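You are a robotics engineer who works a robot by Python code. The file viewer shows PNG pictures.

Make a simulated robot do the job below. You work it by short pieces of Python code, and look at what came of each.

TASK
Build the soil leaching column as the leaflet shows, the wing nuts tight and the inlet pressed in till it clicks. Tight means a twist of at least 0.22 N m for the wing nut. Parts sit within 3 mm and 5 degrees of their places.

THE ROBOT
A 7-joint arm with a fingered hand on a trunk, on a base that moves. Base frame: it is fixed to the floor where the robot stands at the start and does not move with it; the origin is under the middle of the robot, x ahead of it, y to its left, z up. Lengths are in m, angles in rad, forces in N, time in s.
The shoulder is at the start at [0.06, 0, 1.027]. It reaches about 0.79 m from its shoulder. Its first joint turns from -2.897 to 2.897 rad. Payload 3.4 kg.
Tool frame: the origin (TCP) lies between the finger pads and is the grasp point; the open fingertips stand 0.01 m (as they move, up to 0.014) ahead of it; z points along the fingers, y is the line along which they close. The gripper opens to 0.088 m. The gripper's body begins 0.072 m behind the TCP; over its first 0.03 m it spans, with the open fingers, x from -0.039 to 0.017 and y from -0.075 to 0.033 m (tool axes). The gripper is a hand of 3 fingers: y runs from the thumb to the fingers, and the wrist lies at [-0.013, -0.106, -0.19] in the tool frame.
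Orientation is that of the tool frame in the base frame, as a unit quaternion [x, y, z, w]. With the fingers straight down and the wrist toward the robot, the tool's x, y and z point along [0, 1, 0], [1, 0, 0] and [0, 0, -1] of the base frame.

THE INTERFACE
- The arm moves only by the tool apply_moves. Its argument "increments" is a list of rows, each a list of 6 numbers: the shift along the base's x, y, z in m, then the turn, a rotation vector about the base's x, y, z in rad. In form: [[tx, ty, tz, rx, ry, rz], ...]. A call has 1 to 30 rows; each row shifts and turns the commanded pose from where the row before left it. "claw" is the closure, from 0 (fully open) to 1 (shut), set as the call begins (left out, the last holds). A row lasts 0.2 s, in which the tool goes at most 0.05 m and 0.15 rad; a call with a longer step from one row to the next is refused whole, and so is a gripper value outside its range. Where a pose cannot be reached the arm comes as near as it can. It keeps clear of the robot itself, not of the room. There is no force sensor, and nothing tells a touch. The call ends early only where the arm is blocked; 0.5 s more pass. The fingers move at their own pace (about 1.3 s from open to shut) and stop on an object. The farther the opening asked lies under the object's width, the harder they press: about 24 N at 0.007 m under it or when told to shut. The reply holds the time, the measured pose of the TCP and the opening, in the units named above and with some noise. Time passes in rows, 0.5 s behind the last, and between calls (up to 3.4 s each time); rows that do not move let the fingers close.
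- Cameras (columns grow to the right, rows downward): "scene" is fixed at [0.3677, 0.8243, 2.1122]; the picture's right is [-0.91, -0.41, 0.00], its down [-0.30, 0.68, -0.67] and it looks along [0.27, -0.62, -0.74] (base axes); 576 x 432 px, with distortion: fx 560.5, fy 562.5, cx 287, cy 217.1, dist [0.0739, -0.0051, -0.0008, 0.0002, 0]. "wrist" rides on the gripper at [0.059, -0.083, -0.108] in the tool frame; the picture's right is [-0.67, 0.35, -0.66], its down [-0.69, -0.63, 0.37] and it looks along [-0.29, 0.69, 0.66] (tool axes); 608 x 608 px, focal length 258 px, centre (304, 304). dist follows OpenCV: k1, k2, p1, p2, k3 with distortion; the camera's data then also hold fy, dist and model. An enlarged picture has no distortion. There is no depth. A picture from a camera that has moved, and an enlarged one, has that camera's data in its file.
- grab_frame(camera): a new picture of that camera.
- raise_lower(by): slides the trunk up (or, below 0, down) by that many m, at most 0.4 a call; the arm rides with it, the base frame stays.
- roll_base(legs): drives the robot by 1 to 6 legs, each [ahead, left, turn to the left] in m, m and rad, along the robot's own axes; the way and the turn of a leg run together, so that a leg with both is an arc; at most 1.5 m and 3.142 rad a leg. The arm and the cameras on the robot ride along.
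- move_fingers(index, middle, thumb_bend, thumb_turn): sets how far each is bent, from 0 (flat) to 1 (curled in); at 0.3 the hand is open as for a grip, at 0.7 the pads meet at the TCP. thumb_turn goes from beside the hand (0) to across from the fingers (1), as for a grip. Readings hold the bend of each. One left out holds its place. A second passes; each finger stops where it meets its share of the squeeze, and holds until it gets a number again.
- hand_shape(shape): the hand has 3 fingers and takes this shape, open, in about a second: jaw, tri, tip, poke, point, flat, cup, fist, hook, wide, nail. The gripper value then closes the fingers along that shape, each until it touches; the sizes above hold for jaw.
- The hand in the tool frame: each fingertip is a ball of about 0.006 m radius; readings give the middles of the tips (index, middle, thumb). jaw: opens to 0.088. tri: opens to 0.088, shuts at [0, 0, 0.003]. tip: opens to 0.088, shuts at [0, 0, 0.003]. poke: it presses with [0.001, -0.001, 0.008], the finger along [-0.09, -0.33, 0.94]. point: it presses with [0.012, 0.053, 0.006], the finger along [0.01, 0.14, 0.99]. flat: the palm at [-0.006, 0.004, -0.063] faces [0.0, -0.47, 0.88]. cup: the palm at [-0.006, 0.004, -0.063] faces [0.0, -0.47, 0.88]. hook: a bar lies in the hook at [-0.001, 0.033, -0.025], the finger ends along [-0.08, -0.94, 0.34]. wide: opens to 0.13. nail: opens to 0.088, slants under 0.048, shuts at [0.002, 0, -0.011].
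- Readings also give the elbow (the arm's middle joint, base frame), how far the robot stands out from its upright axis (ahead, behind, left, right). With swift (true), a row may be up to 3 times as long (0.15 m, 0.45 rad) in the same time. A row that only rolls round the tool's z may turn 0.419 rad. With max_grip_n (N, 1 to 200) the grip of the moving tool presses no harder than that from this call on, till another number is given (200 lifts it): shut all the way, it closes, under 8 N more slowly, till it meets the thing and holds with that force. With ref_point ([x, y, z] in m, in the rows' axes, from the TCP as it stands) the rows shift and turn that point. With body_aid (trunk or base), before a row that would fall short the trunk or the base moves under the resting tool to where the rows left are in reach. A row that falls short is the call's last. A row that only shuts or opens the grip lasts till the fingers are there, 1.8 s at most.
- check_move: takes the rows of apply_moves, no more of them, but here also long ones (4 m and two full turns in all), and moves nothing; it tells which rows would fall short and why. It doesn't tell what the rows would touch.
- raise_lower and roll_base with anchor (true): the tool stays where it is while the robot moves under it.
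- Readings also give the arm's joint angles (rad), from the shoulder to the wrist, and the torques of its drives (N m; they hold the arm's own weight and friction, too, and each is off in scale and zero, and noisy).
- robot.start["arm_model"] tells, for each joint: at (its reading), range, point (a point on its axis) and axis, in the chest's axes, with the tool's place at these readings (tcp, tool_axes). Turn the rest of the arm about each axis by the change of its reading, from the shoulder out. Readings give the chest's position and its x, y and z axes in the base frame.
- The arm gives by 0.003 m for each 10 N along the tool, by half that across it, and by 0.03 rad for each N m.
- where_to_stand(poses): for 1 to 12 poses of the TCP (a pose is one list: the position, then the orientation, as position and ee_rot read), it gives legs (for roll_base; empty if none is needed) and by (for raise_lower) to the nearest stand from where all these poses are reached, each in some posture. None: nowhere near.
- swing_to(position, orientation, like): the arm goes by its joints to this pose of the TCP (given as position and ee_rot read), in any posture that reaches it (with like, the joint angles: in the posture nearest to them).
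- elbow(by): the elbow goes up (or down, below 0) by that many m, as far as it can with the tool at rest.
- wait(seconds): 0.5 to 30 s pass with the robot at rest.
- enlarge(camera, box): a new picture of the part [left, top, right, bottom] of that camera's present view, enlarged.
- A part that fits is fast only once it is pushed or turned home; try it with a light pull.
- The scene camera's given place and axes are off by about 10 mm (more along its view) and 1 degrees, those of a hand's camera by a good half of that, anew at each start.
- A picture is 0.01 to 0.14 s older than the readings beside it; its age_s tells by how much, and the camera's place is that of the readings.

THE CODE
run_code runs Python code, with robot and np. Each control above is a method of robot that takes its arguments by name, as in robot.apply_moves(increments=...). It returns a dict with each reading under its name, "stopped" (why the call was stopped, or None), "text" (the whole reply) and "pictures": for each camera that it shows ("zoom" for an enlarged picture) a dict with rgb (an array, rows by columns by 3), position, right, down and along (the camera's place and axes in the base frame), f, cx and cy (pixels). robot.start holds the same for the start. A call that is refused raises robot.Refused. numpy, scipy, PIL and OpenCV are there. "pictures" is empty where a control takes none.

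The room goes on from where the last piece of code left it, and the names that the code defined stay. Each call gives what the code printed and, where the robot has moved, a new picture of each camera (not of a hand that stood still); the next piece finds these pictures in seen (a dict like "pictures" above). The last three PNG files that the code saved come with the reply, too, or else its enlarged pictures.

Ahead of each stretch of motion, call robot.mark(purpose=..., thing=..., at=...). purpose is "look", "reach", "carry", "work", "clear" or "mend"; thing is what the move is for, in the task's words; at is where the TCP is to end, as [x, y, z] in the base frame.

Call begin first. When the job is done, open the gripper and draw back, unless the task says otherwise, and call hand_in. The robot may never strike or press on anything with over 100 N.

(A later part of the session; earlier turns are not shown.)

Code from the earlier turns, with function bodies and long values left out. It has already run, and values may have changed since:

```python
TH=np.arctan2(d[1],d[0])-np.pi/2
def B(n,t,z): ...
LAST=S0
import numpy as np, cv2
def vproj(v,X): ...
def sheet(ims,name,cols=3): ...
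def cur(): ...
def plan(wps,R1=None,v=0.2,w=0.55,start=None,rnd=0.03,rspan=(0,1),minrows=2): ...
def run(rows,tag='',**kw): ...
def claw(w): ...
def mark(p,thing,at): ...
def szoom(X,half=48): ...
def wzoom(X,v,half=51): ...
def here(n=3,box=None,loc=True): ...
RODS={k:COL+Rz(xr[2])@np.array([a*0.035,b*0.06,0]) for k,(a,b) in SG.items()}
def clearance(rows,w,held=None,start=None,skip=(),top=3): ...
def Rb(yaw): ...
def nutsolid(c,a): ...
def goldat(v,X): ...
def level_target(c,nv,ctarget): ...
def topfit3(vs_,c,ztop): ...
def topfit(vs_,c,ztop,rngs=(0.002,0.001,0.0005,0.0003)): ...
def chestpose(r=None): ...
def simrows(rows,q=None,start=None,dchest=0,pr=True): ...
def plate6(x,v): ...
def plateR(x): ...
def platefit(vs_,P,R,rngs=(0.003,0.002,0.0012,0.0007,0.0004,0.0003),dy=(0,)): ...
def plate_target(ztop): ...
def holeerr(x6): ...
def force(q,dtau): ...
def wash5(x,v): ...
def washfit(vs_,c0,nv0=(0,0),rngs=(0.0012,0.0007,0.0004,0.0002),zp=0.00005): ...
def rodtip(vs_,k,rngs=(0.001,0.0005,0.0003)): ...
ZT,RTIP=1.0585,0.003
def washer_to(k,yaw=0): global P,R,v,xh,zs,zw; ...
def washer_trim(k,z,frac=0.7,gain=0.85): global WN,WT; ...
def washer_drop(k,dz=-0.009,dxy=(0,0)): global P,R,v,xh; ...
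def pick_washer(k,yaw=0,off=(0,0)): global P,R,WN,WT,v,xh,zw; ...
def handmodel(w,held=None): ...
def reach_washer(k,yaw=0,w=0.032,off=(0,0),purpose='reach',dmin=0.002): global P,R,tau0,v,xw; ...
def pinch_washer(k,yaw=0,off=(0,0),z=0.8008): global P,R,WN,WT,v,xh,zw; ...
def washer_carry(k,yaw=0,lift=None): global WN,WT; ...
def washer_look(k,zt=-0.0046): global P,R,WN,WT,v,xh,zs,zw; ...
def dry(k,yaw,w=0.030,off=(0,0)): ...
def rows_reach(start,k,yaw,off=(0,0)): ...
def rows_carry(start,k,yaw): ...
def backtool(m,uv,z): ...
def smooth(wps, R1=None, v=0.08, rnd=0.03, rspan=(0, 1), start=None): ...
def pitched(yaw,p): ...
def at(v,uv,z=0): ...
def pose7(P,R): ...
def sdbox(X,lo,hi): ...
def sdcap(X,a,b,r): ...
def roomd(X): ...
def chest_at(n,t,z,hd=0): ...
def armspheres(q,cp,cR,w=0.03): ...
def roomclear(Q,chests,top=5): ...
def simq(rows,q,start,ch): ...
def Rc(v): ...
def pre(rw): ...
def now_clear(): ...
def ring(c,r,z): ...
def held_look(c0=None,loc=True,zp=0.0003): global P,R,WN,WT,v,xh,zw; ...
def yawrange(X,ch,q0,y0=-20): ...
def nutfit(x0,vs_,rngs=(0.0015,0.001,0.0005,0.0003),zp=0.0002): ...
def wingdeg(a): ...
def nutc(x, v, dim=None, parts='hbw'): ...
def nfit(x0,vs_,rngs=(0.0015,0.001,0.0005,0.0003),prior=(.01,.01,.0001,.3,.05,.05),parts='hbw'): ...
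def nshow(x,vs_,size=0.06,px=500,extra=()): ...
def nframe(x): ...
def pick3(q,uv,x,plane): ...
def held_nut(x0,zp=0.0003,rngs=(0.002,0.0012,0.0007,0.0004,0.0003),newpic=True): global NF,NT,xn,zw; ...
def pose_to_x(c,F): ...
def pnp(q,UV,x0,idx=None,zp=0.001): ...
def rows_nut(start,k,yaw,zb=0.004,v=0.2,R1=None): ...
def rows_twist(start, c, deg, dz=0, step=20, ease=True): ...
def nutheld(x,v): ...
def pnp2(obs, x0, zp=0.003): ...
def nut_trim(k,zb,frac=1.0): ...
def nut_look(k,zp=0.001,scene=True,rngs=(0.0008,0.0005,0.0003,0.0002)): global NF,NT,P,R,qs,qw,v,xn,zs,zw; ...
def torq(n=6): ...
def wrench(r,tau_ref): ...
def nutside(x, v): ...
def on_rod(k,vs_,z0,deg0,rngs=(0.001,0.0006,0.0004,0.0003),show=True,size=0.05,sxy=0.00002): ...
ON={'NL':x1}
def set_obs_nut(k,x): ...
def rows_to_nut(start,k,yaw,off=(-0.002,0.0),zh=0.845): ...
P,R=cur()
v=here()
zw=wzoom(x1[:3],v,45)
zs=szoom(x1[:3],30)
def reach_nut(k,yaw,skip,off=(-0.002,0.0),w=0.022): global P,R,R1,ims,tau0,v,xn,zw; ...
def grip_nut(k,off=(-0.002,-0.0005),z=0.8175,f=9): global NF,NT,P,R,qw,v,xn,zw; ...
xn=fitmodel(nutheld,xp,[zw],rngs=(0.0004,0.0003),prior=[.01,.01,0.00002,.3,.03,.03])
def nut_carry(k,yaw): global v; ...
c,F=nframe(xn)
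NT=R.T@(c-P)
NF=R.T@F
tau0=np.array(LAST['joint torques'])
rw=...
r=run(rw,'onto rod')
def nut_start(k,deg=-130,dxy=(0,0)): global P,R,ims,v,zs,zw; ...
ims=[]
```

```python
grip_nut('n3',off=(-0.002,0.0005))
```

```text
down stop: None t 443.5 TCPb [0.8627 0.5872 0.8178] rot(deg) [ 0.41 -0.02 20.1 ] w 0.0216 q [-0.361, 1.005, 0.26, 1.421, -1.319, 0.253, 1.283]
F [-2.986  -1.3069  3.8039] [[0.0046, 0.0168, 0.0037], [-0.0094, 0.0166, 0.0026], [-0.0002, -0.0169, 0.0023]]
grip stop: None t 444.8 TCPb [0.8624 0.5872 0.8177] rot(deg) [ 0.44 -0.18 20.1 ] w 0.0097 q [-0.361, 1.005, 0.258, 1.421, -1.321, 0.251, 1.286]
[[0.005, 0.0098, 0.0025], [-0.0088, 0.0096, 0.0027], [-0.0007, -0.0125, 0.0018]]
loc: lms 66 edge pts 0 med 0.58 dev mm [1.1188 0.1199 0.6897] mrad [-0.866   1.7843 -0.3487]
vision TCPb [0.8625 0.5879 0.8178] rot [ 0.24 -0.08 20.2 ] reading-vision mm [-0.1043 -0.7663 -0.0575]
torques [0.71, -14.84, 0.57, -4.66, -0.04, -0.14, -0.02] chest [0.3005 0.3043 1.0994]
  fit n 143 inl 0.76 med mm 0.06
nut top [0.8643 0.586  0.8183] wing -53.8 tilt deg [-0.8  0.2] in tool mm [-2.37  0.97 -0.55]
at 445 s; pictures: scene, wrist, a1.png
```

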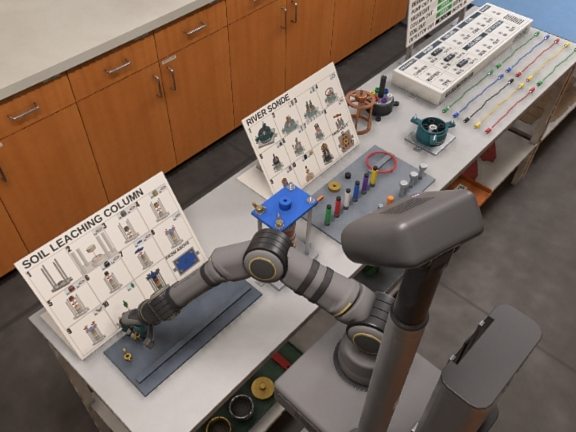

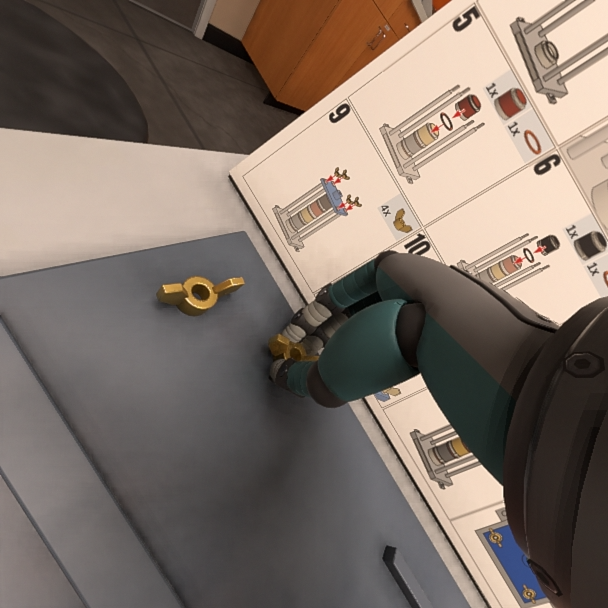

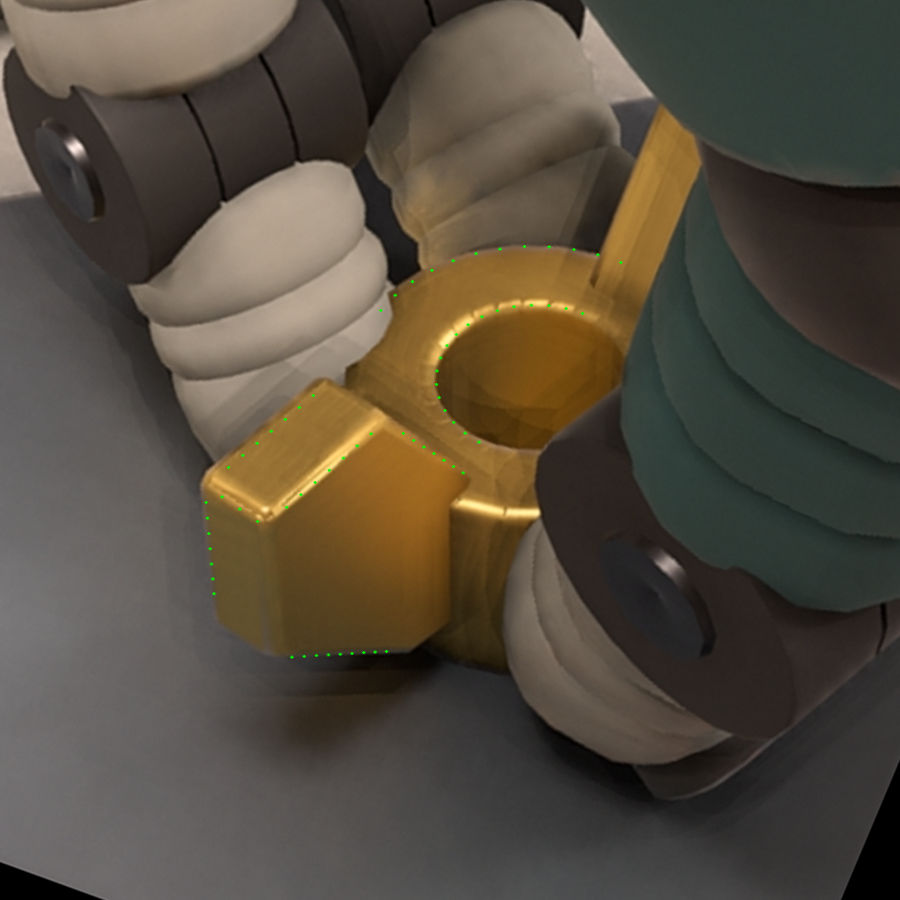

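```python
nut_carry('FR',25)
```

```text
clear: [('pl3', 18, 'held', 18), ('onFL', 21, 'held', 13), ('pl0', 23, 'thumb', 18)] rows 19
sim: q [ 1.56  0.87  1.44  1.54 -0.46  0.96 -0.71] err 0.0 forearm (0.168, 'NR', 20) elbow [0.392 0.1   1.265] min|q6| 0.27 min q4 1.43
every row is in reach
to FR stop: None t 449.8 TCPb [0.787  0.0888 1.0728] rot(deg) [ 0.03 -0.16 24.64] w 0.0097 q [1.571, 0.908, 1.473, 1.536, -0.522, 0.976, -0.667]
loc: lms 260 edge pts 43 med 0.3 dev mm [ 0.0708 -1.8074  0.0866] mrad [ 1.4358 -0.49   -0.0478]
vision TCPb [0.7871 0.0891 1.0727] rot [-0.17 -0.07 24.61] reading-vision mm [-0.1691 -0.2966  0.0678]
torques [-0.21, -10.72, 3.1, -3.7, 0.2, -0.47, 0.09] chest [0.3004 0.3037 1.1021]
[[0.0044, 0.0085, 0.0029], [-0.0088, 0.0096, 0.0027], [-0.001, -0.0114, 0.0018]]
  fit n 142 inl 0.76 med mm 0.056
nut top [0.7897 0.0872 1.0733] wing -49.4 tilt deg [-0.7 -0.9] in tool mm [-2.82  1.53 -0.55] was [-2.37  0.97 -0.55]
bottom err mm [-0.02 -2.14] above tip 4.29
at 450 s; pictures: scene, wrist, a1.png
```

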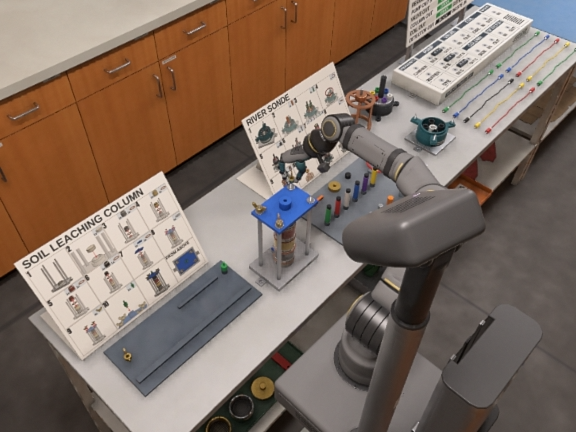

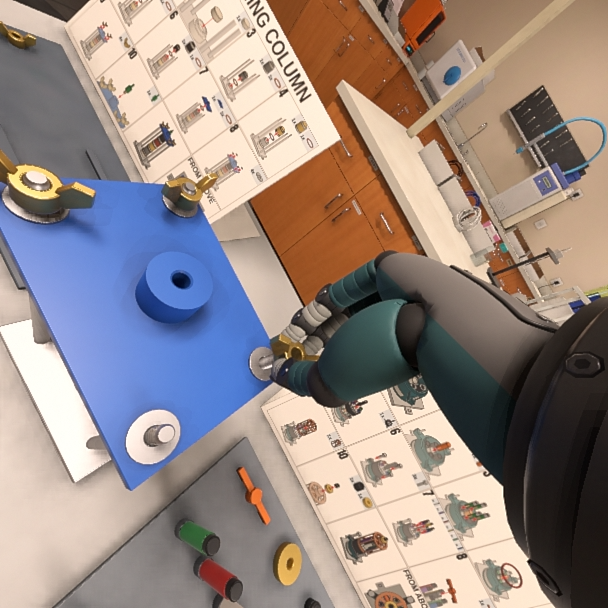

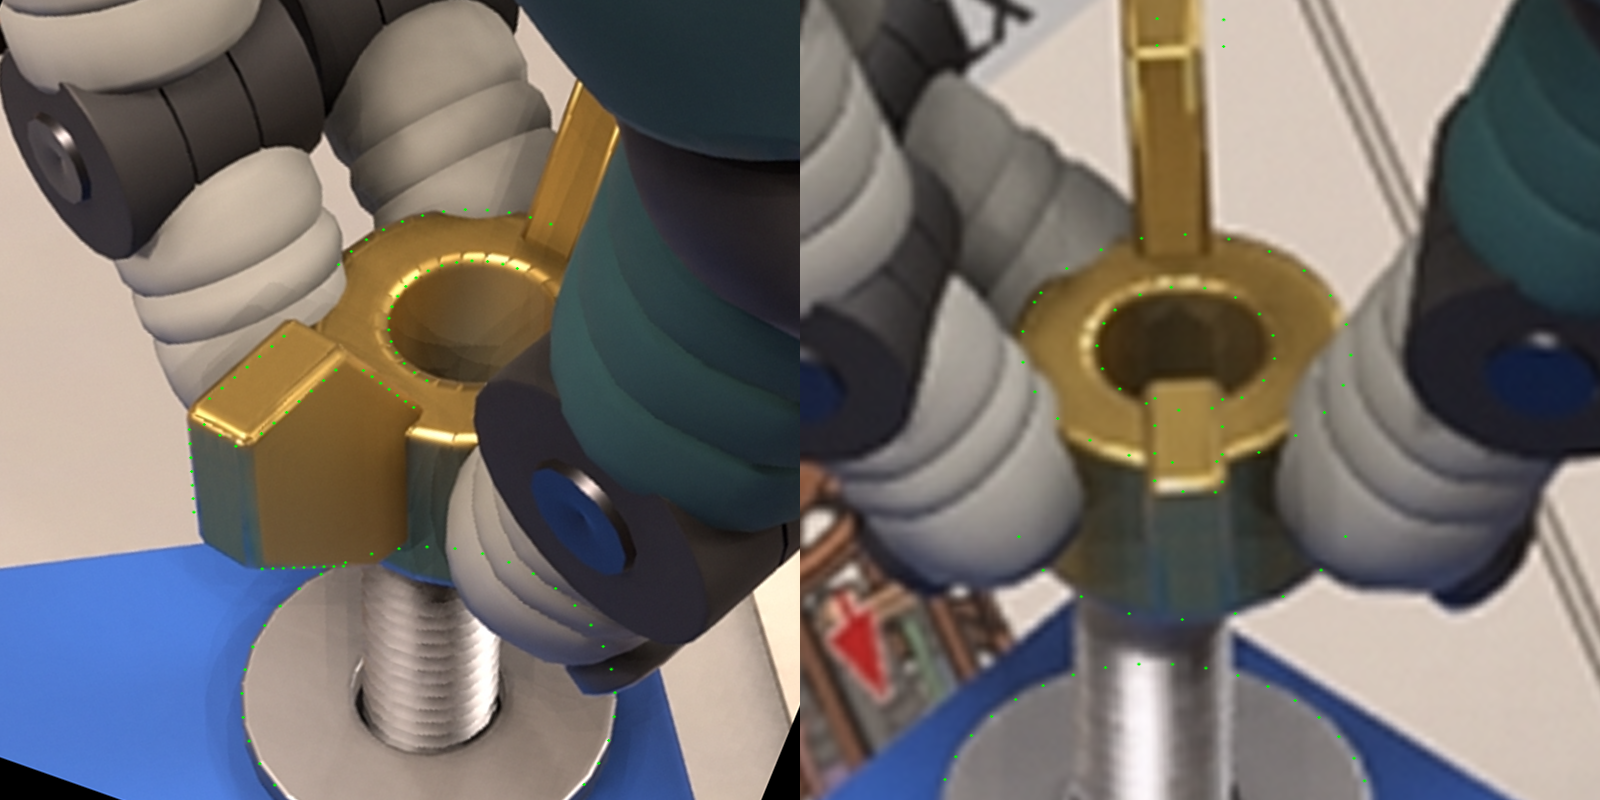

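```python
def nut_on(k,e,dz):
    global NT,NF,tau0
    c,F=nframe(xn); NT=R.T@(c-P); NF=R.T@F; tau0=np.array(LAST['joint torques'])
    rw=[np.r_[B(e[0],e[1],dz*0.12),0,0,0]]+[[0,0,dz*a,0,0,0] for a in (0.12,0.16,0.2,0.2,0.2)]+[[0]*6]
    r=run(rw,'onto rod'); print('F',force(r['joint angles'],np.array(r['joint torques'])-tau0)); nut_look(k)
nut_on('FR',(0.0001,0.0020),-0.0105)
tw=rows_twist((P,R),RODS['FR'],-125,step=8.4); Q,st,e=simq(tw,np.array(LAST['joint angles']),(P,R),chestpose()); print(Q[::3].round(2),e)
```

```text
onto rod stop: None t 451.4 TCPb [0.7877 0.0925 1.0616] rot(deg) [-0.07 -0.09 24.64] w 0.0097 q [1.571, 0.913, 1.459, 1.566, -0.529, 0.942, -0.663]
F [-1.0094 -0.9539  1.6899]
loc: lms 249 edge pts 49 med 0.3 dev mm [-0.6462  0.5057 -0.0556] mrad [ 0.185  -0.5165 -0.1105]
vision TCPb [0.7875 0.092  1.0617] rot [-0.2  -0.07 24.59] reading-vision mm [ 0.231   0.546  -0.0887]
torques [-0.12, -9.73, 3.21, -3.22, 0.33, -0.45, 0.06] chest [0.3003 0.3036 1.1021]
[[0.0044, 0.0085, 0.0029], [-0.0088, 0.0096, 0.0027], [-0.0017, -0.0111, 0.0024]]
  fit n 143 inl 0.75 med mm 0.05
nut top [0.7902 0.0899 1.0622] wing -48.2 tilt deg [0.1 0.3] in tool mm [-2.99  1.62 -0.55] was [-2.82  1.53 -0.55]
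bottom err mm [0.38 0.39] above tip -6.75
[[ 1.6   0.87  1.45  1.61 -0.53  0.88 -0.59]
 [ 1.62  0.57  1.34  1.79 -0.53  0.62 -0.1 ]
 [ 1.37  0.29  1.05  1.85 -0.6   0.55  0.49]
 [ 1.03  0.28  0.81  1.8  -0.87  0.78  1.16]
 [ 0.82  0.4   0.71  1.64 -0.98  1.14  1.6 ]
 [ 0.68  0.54  0.64  1.44 -0.97  1.43  1.87]] 2.9327709376401035e-16
at 451 s; pictures: scene, wrist, a1.png
```

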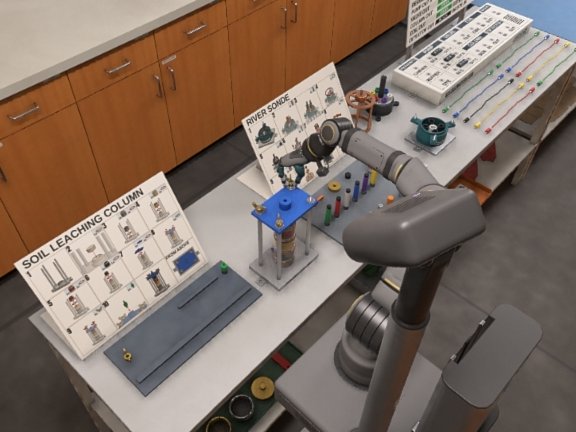

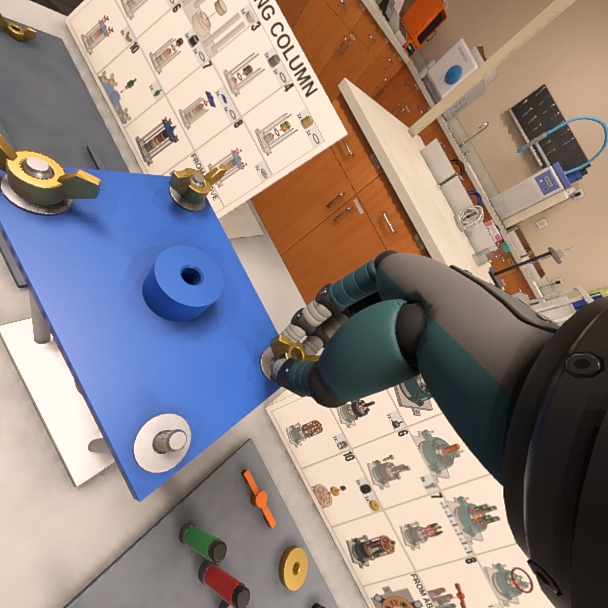

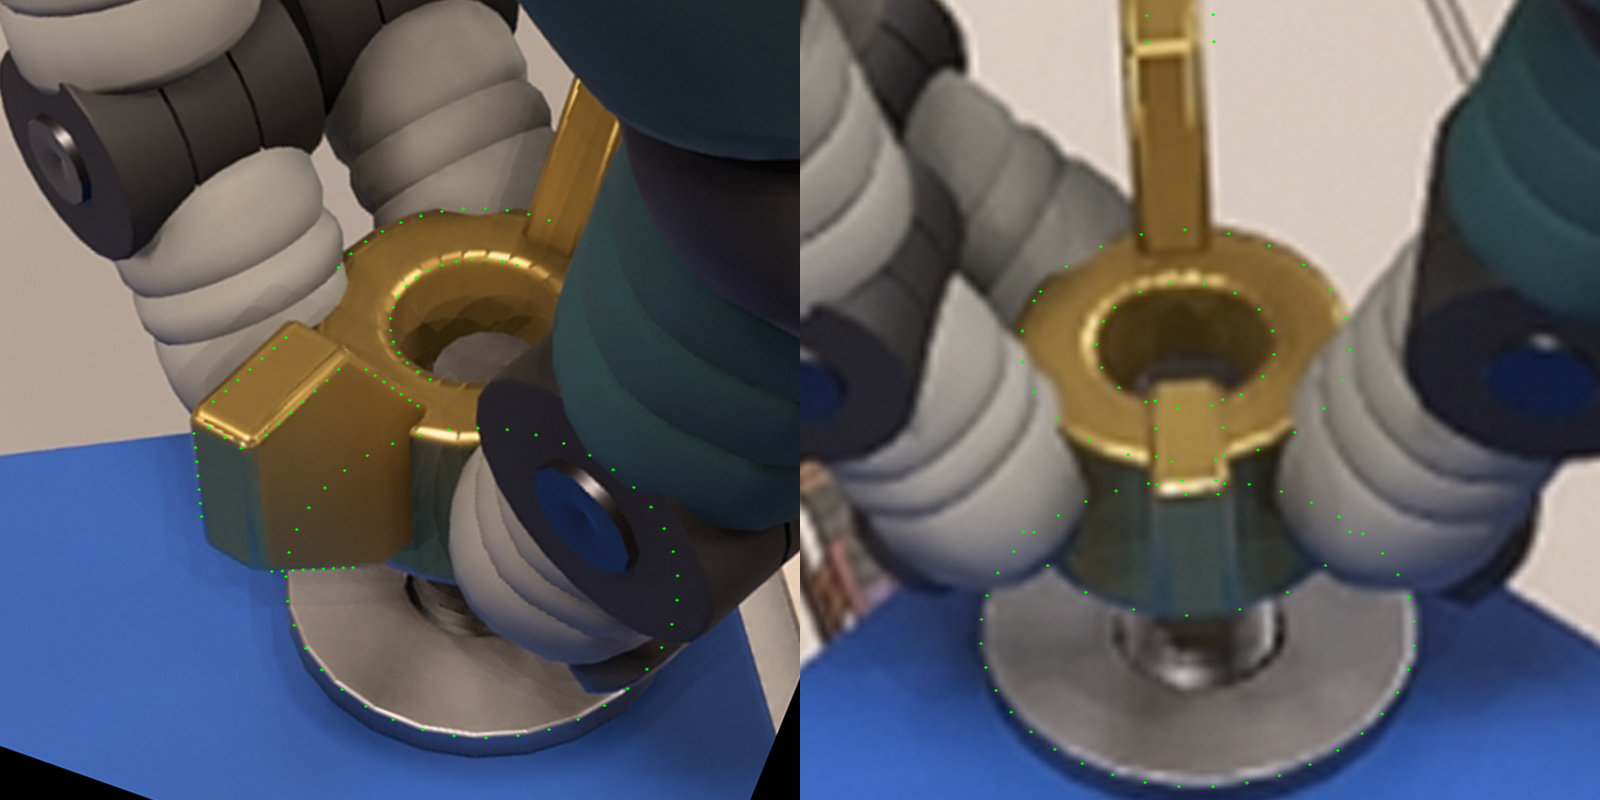

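```python
nut_start('FR',deg=-120,dxy=(-0.0003,-0.0003))
```

```text
sim: q [ 0.69  0.51  0.64  1.5  -0.98  1.34  1.82] err 0.0 forearm (0.144, 'FL', 19) elbow [0.488 0.218 1.317] min|q6| 0.52 min q4 1.5
clear: [('pl3', 3, 'thumb', 19), ('pl4', 9, 'thumb', 15), ('pl0', 9, 'thumb', 7)] rows 21
every row is in reach
start FR stop: None t 455.8 TCPb [0.7933 0.0899 1.0549] rot(deg) [  0.13  -0.26 -95.08] w 0.0089 q [0.696, 0.503, 0.637, 1.503, -0.976, 1.333, 1.815]
[[0.0052, 0.007, 0.0027], [-0.0089, 0.0112, 0.0028], [0.0008, -0.0099, 0.0014]]
open stop: None t 457.3 TCPb [0.7918 0.091  1.0544] rot(deg) [  0.13  -0.26 -95.08] w 0.0231 q [0.693, 0.504, 0.637, 1.504, -0.976, 1.333, 1.82]
loc: lms 111 edge pts 84 med 0.38 dev mm [1.1027 0.0015 0.1591] mrad [ 2.3413 -0.1918 -0.7665]
vision TCPb [0.7949 0.0922 1.0531] rot [  0.04  -0.01 -95.12] reading-vision mm [-3.1261 -1.1714  1.3023]
torques [0.26, -11.81, 0.79, -5.88, -0.37, -0.04, 0.05] chest [0.3007 0.3041 1.1018]
  fit n 333 inl 0.52 med mm 0.146
FR top z 1.0566 wing 14.1 xy mm [-0.1   0.09]
at 457 s; pictures: scene, wrist, a1.png
```

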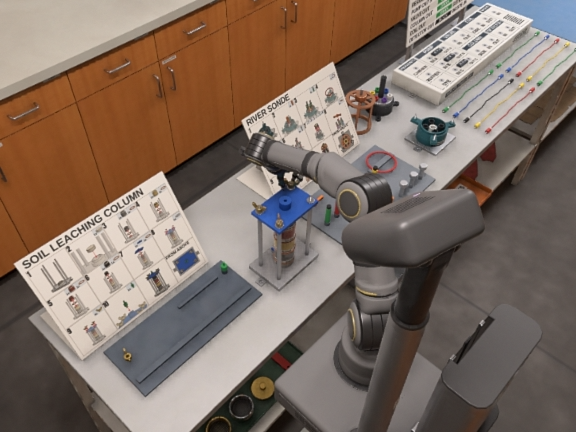

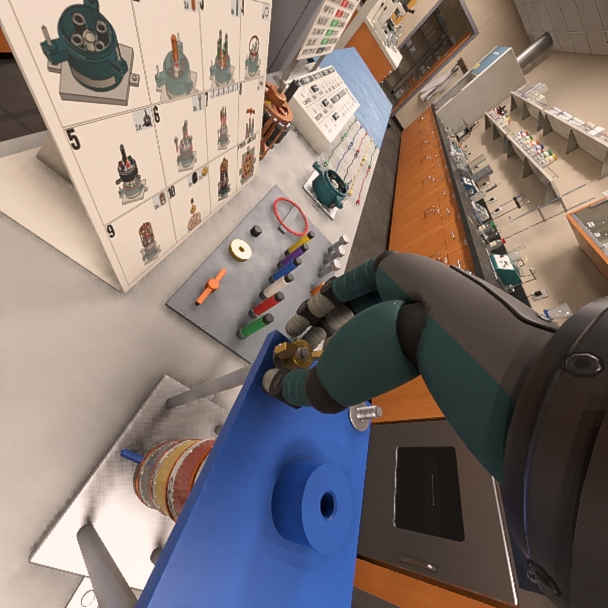

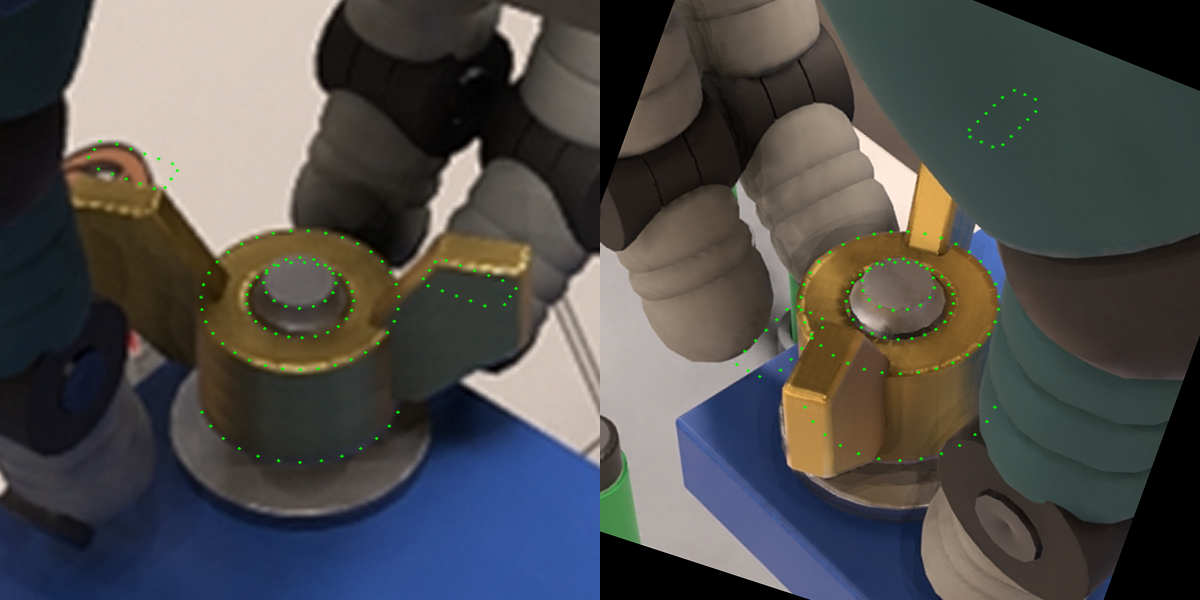

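```python
from scipy.ndimage import map_coordinates
WP=np.array([(s*r_,w_,z_) for s in (1,-1) for r_ in (12.5,14,15.5,17,18.5) for w_ in (-1,1) for z_ in (8.6,5,1.5)])*1e-3
def scan_angle(k,vs_,z0):
    sc=[]; A=np.arange(-90,90,2.)
    G=[cv2.GaussianBlur(((a['rgb'][...,0].astype(float)-a['rgb'][...,2])/(a['rgb'][...,0].astype(float)+30)>0.42).astype(np.float32),(0,0),1) for a in vs_]
    for d in A:
        c,F=nframe(np.r_[RODS[k][:2],z0,np.radians(d)+TH,0,0]); X=c+WP@F.T
        sc.append(sum(map_coordinates(g,vproj(a,X)[0].T[::-1],order=1).mean() for a,g in zip(vs_,G)))
    sc=np.array(sc); sc=np.convolve(np.r_[sc[-3:],sc,sc[:3]],np.ones(7)/7,'valid'); return A[sc.argmax()]
def nut_state(k,z0,wrist=True,size=0.05):
    c=RODS[k]+[0,0,z0]; vs_=[szoom(c,30)]+([wzoom(c,v,45)] if wrist else [])
    a=scan_angle(k,vs_,z0); x,ims=on_rod(k,vs_,z0,a,rngs=(0.001,0.0006,0.0004,0.0003),size=size); ON[k]=x; set_obs_nut(k,x); return ims
ims=nut_state('FR',1.0566)[:1]
reach_nut('n4',59,'FR')
```

```text
fit n 354 inl 0.52 med mm 0.142
FR top z 1.0566 wing 27.3 xy mm [-0.08  0.09]
sim: q [ 0.07  1.32  1.04  1.31 -1.2   0.5   0.05] err 0.0 forearm (0.12, 'NL', 26) elbow [0.619 0.307 1.149] min|q6| 0.48 min q4 1.31
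clear: [('onFR', 5, 'index', 0), ('n4w1', 12, 'middle', 24), ('n4w0', 13, 'middle', 24), ('n4w2', 13, 'thumb', 24)] rows 25
every row is in reach
to n4 stop: None t 463.8 TCPb [0.8324 0.6392 0.8442] rot(deg) [ 0.07  0.1  59.06] w 0.0208 q [0.077, 1.309, 1.033, 1.314, -1.168, 0.499, 0.035]
[[0.0041, 0.0158, 0.0023], [-0.0092, 0.0166, 0.0042], [0.0006, -0.0178, 0.0037]]
loc: lms 16 edge pts 0 med 0.4 dev mm [ 0.2659 -0.4373 -0.7737] mrad [ 0.2204 -0.8825 -0.5281]
vision TCPb [0.833  0.6391 0.8446] rot [-0.05  0.05 58.99] reading-vision mm [-0.6332  0.1293 -0.4492]
torques [1.02, -15.13, 3.39, -2.32, 0.08, -0.41, -0.01] chest [0.3019 0.3046 1.1002]
  fit n 174 inl 0.55 med mm 0.135
[0.834  0.6398 0.8183] -12.7 was [0.834  0.6396 0.8177] -13.4
at 464 s; pictures: scene, wrist, a1.png
```

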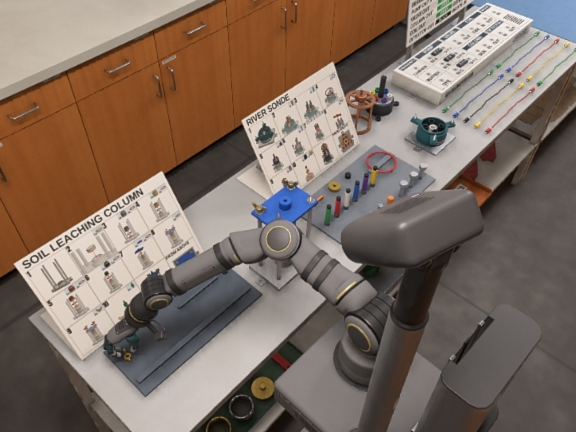

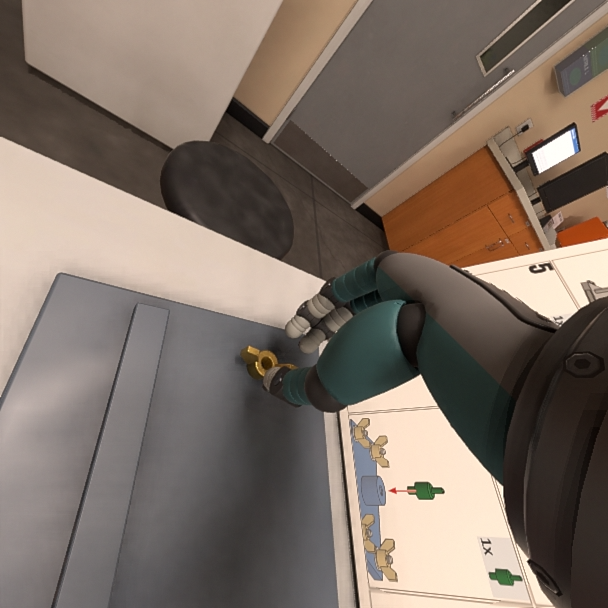

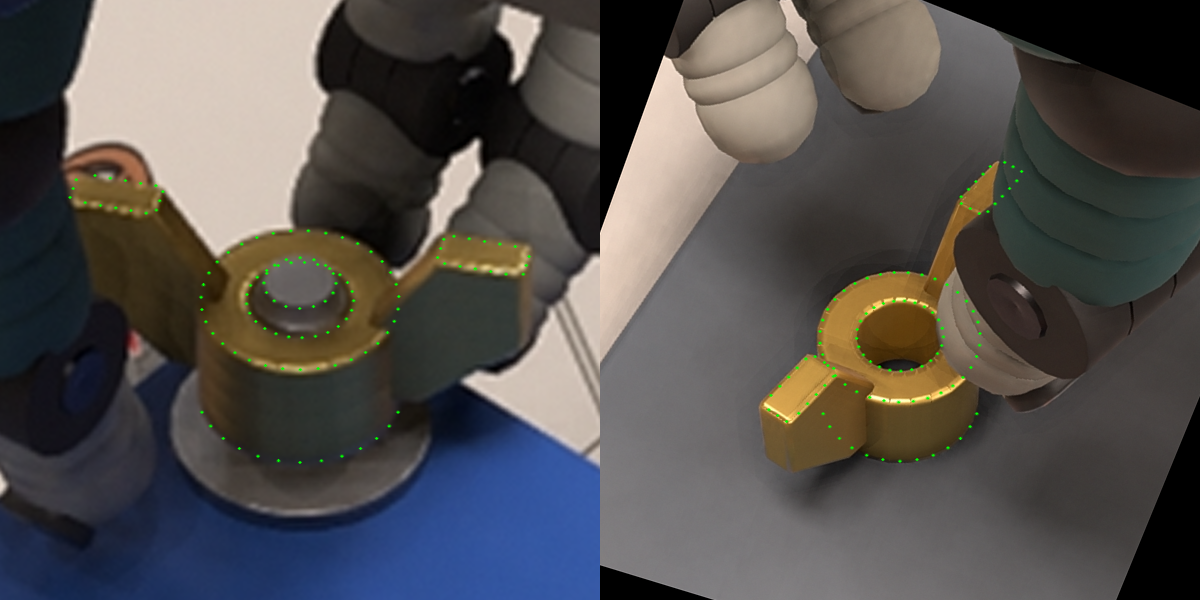

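```python
now_clear(); grip_nut('n4',off=(-0.002,0.0)); now_clear()
st=cur(); rw=rows_nut(st,'NR',45); ch=chestpose(); Q,st,e=simq(rw,np.array(LAST['joint angles']),st,ch); print(Q[::3].round(2),e); roomclear(Q[3:-5],[ch]*len(Q),2)
tw=rows_twist(st,RODS['NR'],-120,step=10,ease=False); Q,st,e=simq(tw,Q[-1],st,ch); print(Q[::3].round(2),e)
```

```text
elbow [0.616 0.307 1.152] chest [0.3019 0.3046 1.1002]
  room: [('mat', 4, 'thumb', 0), ('top', 34, 'thumb', 0), ('apron', 34, 'thumb', 0), ('leaf', 61, 'middle', 0), ('col', 72, 'elbow', 0)]
down stop: None t 465.2 TCPb [0.8305 0.641  0.8189] rot(deg) [ 0.14  0.19 59.06] w 0.0208 q [0.047, 1.353, 0.988, 1.29, -1.185, 0.454, 0.044]
F [-2.5513 -2.3633  3.2908] [[0.0041, 0.0158, 0.0023], [-0.0092, 0.0166, 0.0042], [0.0006, -0.0178, 0.0037]]
grip stop: None t 466.4 TCPb [0.8304 0.6407 0.8192] rot(deg) [ 0.07  0.1  59.06] w 0.0083 q [0.049, 1.351, 0.988, 1.292, -1.185, 0.452, 0.044]
[[0.0044, 0.0092, 0.0032], [-0.0098, 0.0097, 0.0042], [0.0003, -0.0121, 0.0023]]
loc: lms 14 edge pts 0 med 0.54 dev mm [ 0.8535 -0.3763  0.3022] mrad [-0.1538  0.7181  0.0893]
vision TCPb [0.8312 0.6404 0.8187] rot [-0.02  0.07 59.01] reading-vision mm [-0.7618  0.3461  0.5024]
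torques [0.44, -14.69, 2.91, -2.31, 0.0, -0.39, 0.04] chest [0.3017 0.3046 1.1002]
  fit n 143 inl 0.66 med mm 0.088
nut top [0.8346 0.6397 0.8183] wing -18.3 tilt deg [ 3.  -2.9] in tool mm [-3.27  1.15  0.39]
elbow [0.619 0.315 1.14 ] chest [0.3017 0.3046 1.1002]
  room: [('mat', -22, 'thumb', 0), ('top', 8, 'thumb', 0), ('apron', 8, 'thumb', 0), ('leaf', 51, 'middle', 0), ('col', 67, 'elbow', 0)]
[[ 0.06  1.33  0.99  1.31 -1.18  0.46  0.05]
 [ 0.27  1.13  1.14  1.52 -1.08  0.56  0.01]
 [ 0.69  0.97  1.38  1.76 -0.94  0.66 -0.1 ]
 [ 1.09  0.94  1.67  1.82 -0.78  0.87 -0.26]
 [ 1.43  1.03  1.84  1.82 -0.71  1.07 -0.45]
 [ 1.65  1.15  1.86  1.74 -0.71  1.24 -0.66]
 [ 1.72  1.24  1.81  1.61 -0.74  1.35 -0.85]] 4.010304303051146e-16
  room: [('col', 49, 'thumb', 11), ('mat', 72, 'thumb', 0)]
[[ 1.8   1.21  1.8   1.72 -0.78  1.21 -0.68]
 [ 1.99  0.97  1.8   1.95 -0.86  0.89 -0.11]
 [ 2.13  0.58  1.83  2.08 -0.91  0.69  0.54]
 [ 2.2   0.19  1.89  2.06 -0.82  0.74  1.09]] 3.9043828813057424e-16
at 466 s; pictures: scene, wrist, a1.png
```

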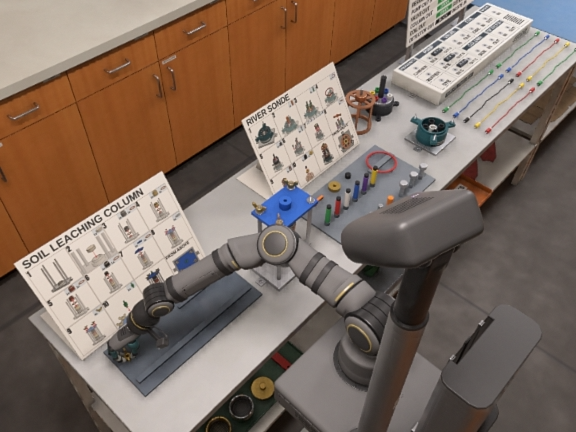

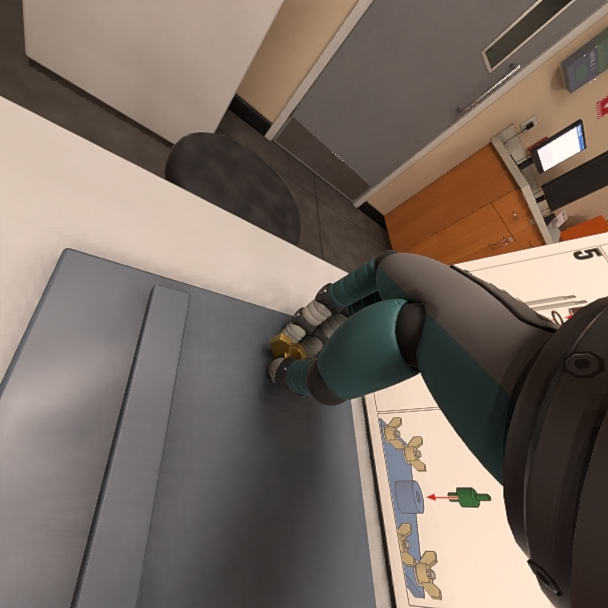

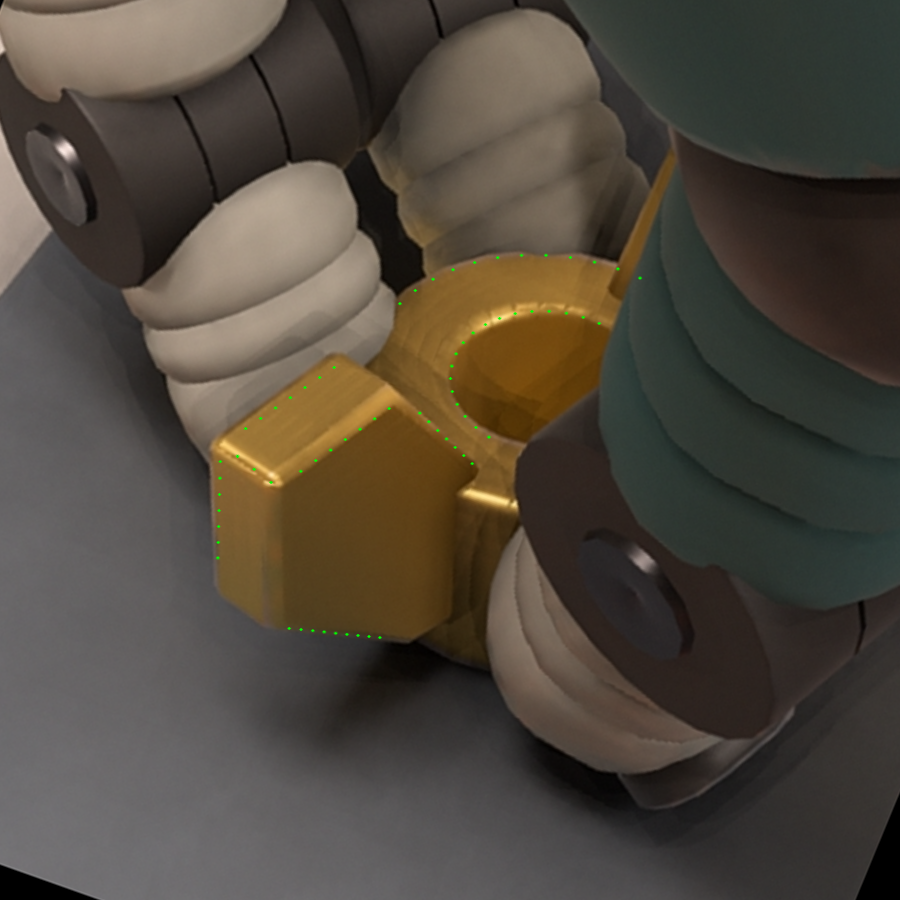

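```python
nut_carry('NR',35)
```

```text
clear: [('pl0', 18, 'held', 19), ('onFR', 20, 'middle', 19), ('onNL', 22, 'held', 14)] rows 20
sim: q [ 1.8   1.2   1.8   1.72 -0.77  1.21 -0.68] err 0.0 forearm (0.118, 'NL', 0) elbow [0.334 0.062 1.201] min|q6| 0.46 min q4 1.3
every row is in reach
to NR stop: None t 472.0 TCPb [0.7163 0.0923 1.0721] rot(deg) [ 0.09 -0.07 35.24] w 0.0064 q [1.789, 1.222, 1.806, 1.716, -0.796, 1.222, -0.67]
loc: lms 297 edge pts 130 med 0.31 dev mm [ 0.2996 -0.6175  0.7439] mrad [-0.2376  0.4781 -0.0871]
vision TCPb [0.7164 0.0925 1.0719] rot [ 0.    0.03 35.15] reading-vision mm [-0.1306 -0.1503  0.1811]
torques [-0.01, -10.52, 3.71, -1.94, 0.23, -0.45, 0.09] chest [0.2991 0.3038 1.0995]
[[0.0044, 0.0092, 0.0032], [-0.0098, 0.0097, 0.0042], [0.0005, -0.0107, 0.0034]]
  fit n 138 inl 0.88 med mm 0.032
nut top [0.7197 0.0902 1.0715] wing -39.1 tilt deg [ 2.1 -2.5] in tool mm [-3.78  1.3   0.39] was [-3.27  1.15  0.39]
bottom err mm [-0.55  0.99] above tip 2.54
at 472 s; pictures: scene, wrist, a1.png
```

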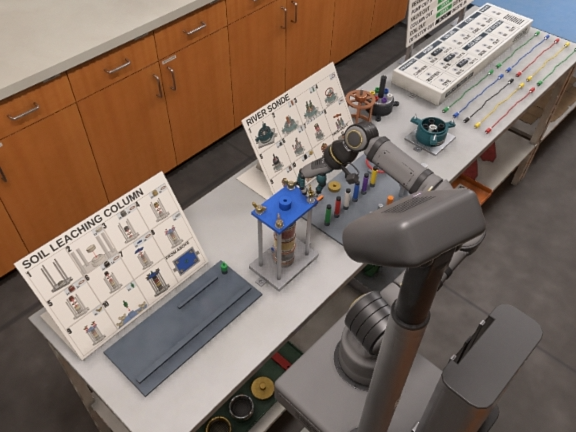

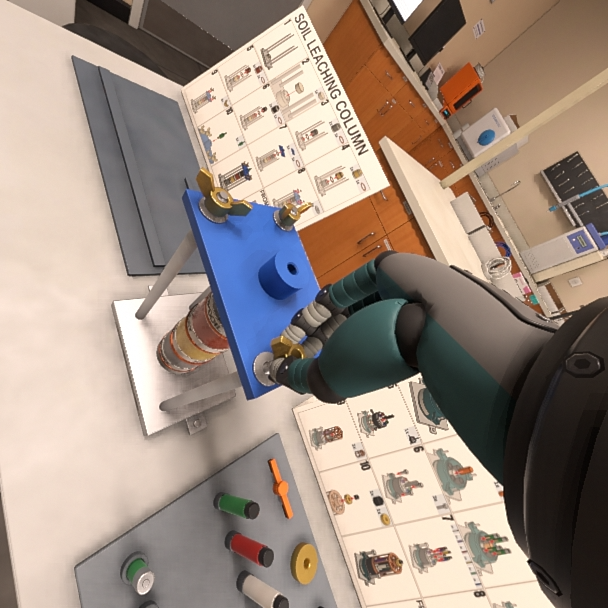

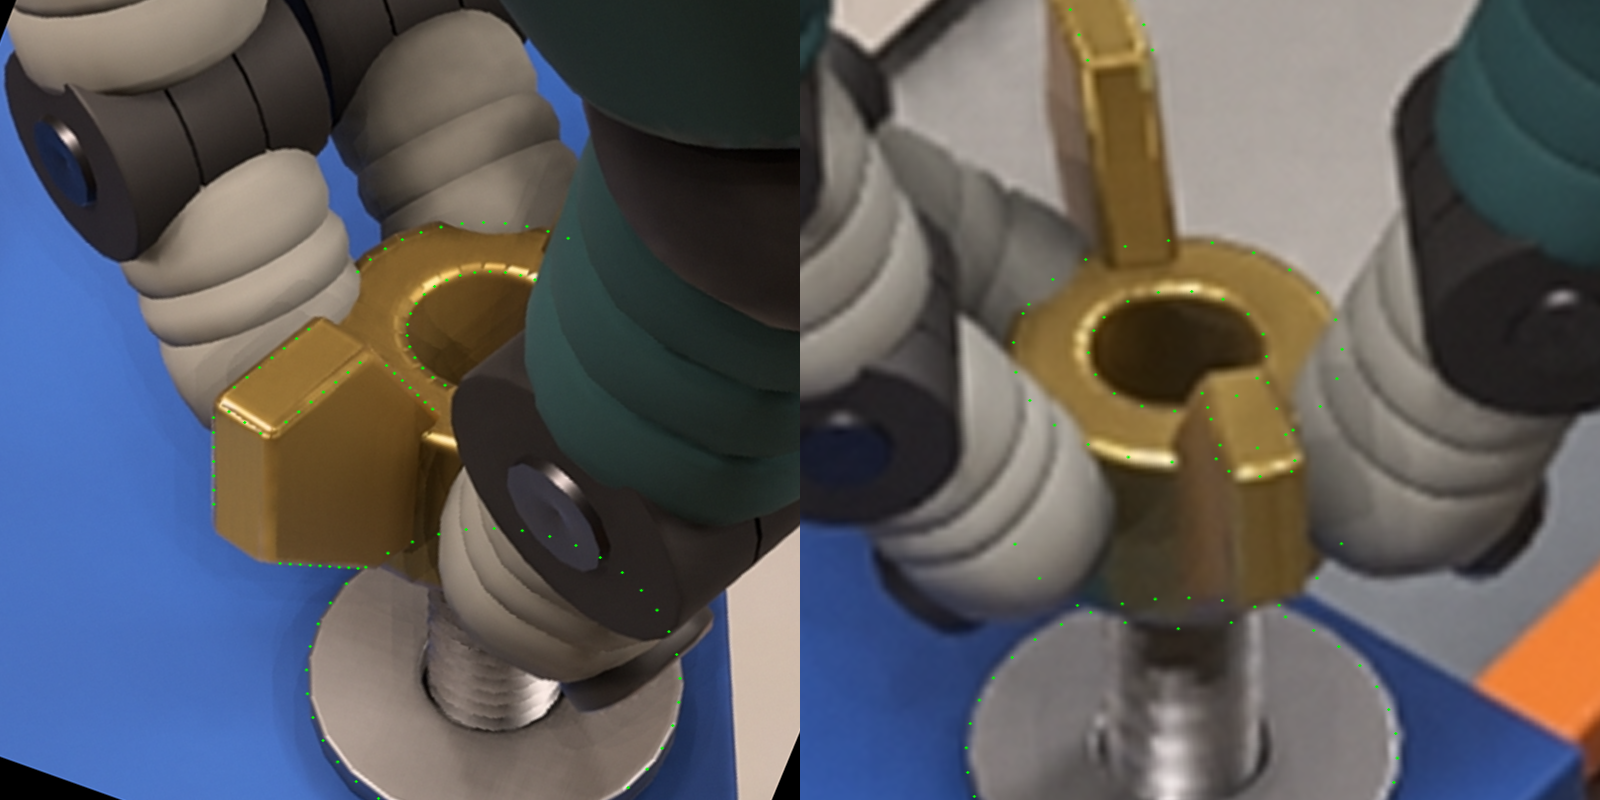

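```python
c,F=nframe(xn); NT=R.T@(c-P); NF=R.T@F; tau0=np.array(LAST['joint torques']); b=c-0.0105*F[:,2]
P1,R1=level_target(b,F[:,2],RODS['NR']+[0,0,ZT+0.001])
rw=np.r_[plan([P1],R1,v=0.02,w=0.3),[[0,0,-0.0015,0,0,0]]*2,[[0,0,-0.002,0,0,0]]*2,np.zeros((1,6))]
r=run(rw,'onto rod'); print('F',force(r['joint angles'],np.array(r['joint torques'])-tau0)); nut_look('NR')
```

```text
onto rod stop: None t 474.0 TCPb [0.7151 0.0927 1.0629] rot(deg) [-2.64 -1.25 35.07] w 0.0061 q [1.829, 1.229, 1.806, 1.78, -0.831, 1.161, -0.679]
F [ 1.0712 -0.2103  1.3782]
loc: lms 294 edge pts 126 med 0.3 dev mm [-0.2151 -0.3246  0.8979] mrad [ 0.6086 -1.7955  0.0763]
vision TCPb [0.7158 0.0919 1.0636] rot [-2.75 -1.29 35.13] reading-vision mm [-0.6649  0.759  -0.7488]
torques [0.94, -9.19, 3.4, -1.63, 0.23, -0.11, 0.04] chest [0.2992 0.3038 1.0996]
[[0.0044, 0.0092, 0.0032], [-0.0098, 0.0097, 0.0042], [0.0005, -0.0107, 0.0034]]
  fit n 140 inl 0.86 med mm 0.056
nut top [0.7197 0.0895 1.0635] wing -37.4 tilt deg [0.1 2.5] in tool mm [-4.21  1.74  0.42] was [-3.78  1.3   0.39]
bottom err mm [-0.19 -0.59] above tip -5.53
at 474 s; pictures: scene, wrist, a1.png
```

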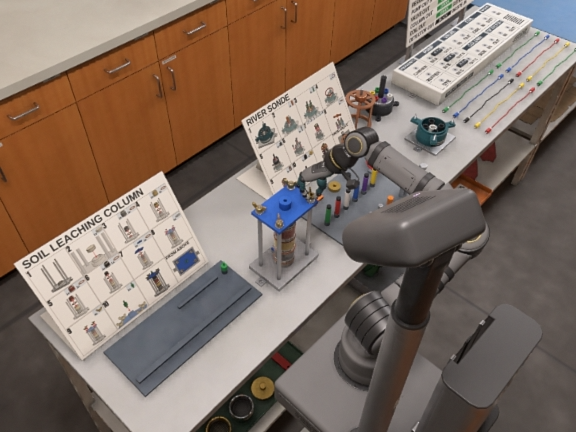

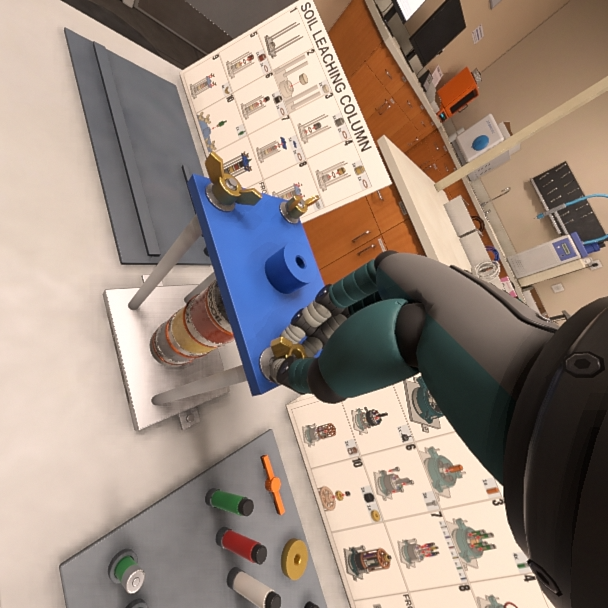

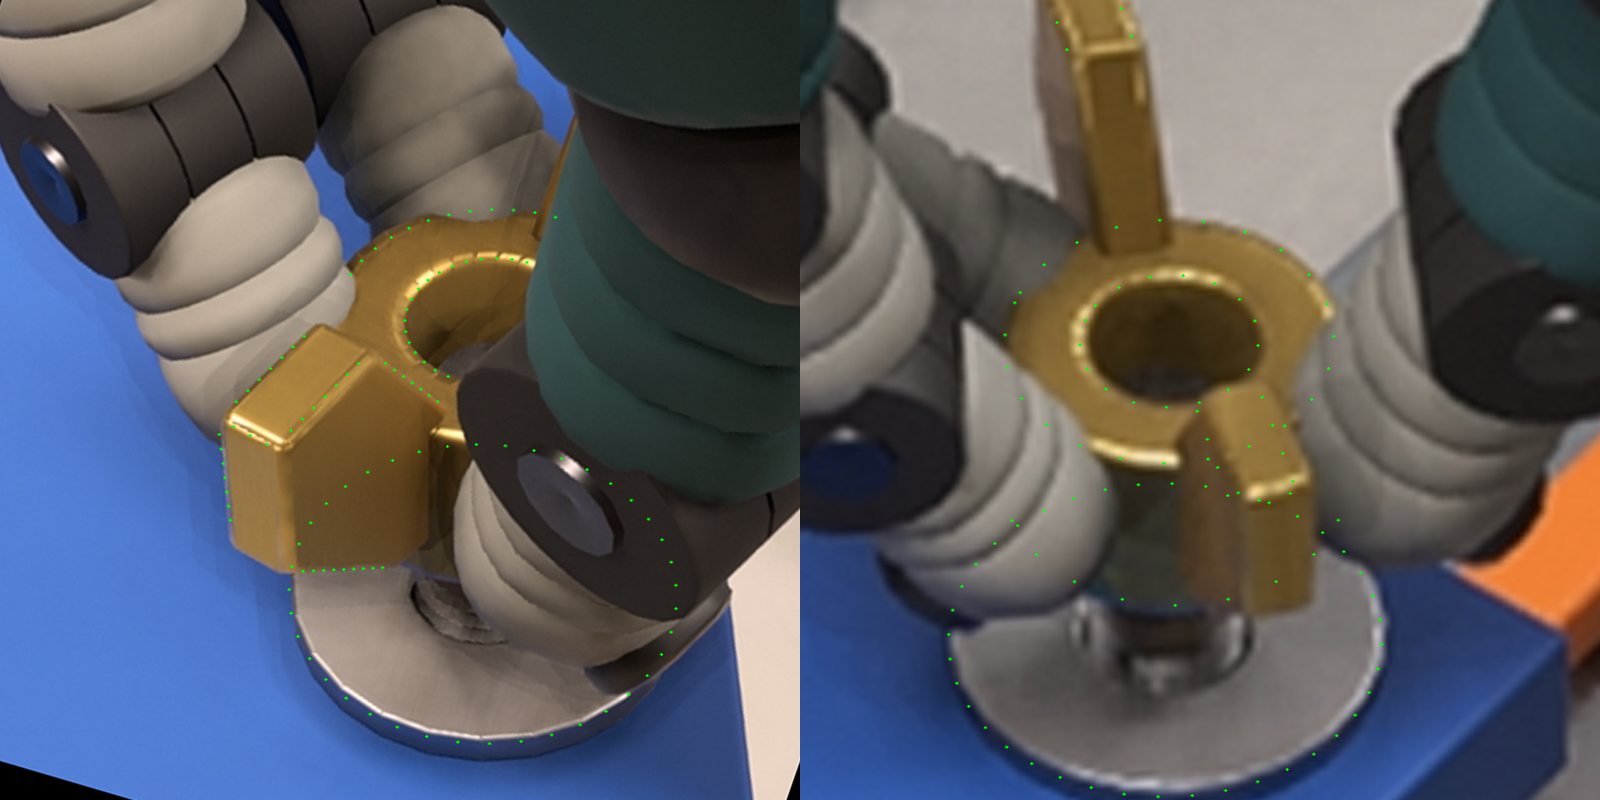

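```python
nut_start('NR',deg=-120,dxy=(0.0,0.0002)); ims=nut_state('NR',1.0566); sheet(ims,'a1')
```

```text
sim: q [ 1.29  0.33  1.17  1.88 -1.04  1.21  1.72] err 0.0 forearm (0.145, 'NL', 20) elbow [0.415 0.216 1.342] min|q6| 0.65 min q4 1.79
clear: [('pl0', 4, 'thumb', 19), ('pl1', 9, 'thumb', 19), ('pl3', 11, 'index', 13)] rows 21
every row is in reach
start NR stop: None t 478.5 TCPb [0.7236 0.0898 1.0554] rot(deg) [ -3.15   1.66 -85.31] w 0.0064 q [1.264, 0.325, 1.14, 1.878, -1.04, 1.215, 1.726]
[[0.0051, 0.0073, 0.0019], [-0.0091, 0.0109, 0.0033], [0.0001, -0.0083, 0.0017]]
open stop: None t 480.0 TCPb [0.7253 0.0928 1.0547] rot(deg) [ -3.18   1.84 -85.2 ] w 0.0231 q [1.257, 0.33, 1.14, 1.874, -1.04, 1.22, 1.724]
loc: lms 105 edge pts 2 med 0.29 dev mm [0.3808 0.0282 0.2537] mrad [ 2.3723 -0.535  -0.0324]
vision TCPb [0.7262 0.0942 1.0551] rot [ -3.22   1.94 -85.08] reading-vision mm [-0.8879 -1.3091 -0.3554]
torques [0.32, -6.99, 0.87, -5.83, -0.34, -0.03, 0.04] chest [0.2992 0.3043 1.0997]
  fit n 318 inl 0.47 med mm 0.164
NR top z 1.0564 wing 24.1 xy mm [ 0.2  -0.24]
  fit n 341 inl 0.55 med mm 0.116
NR top z 1.0566 wing 37.1 xy mm [ 0.05 -0.03]
at 480 s; pictures: scene, wrist, a1.png
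```

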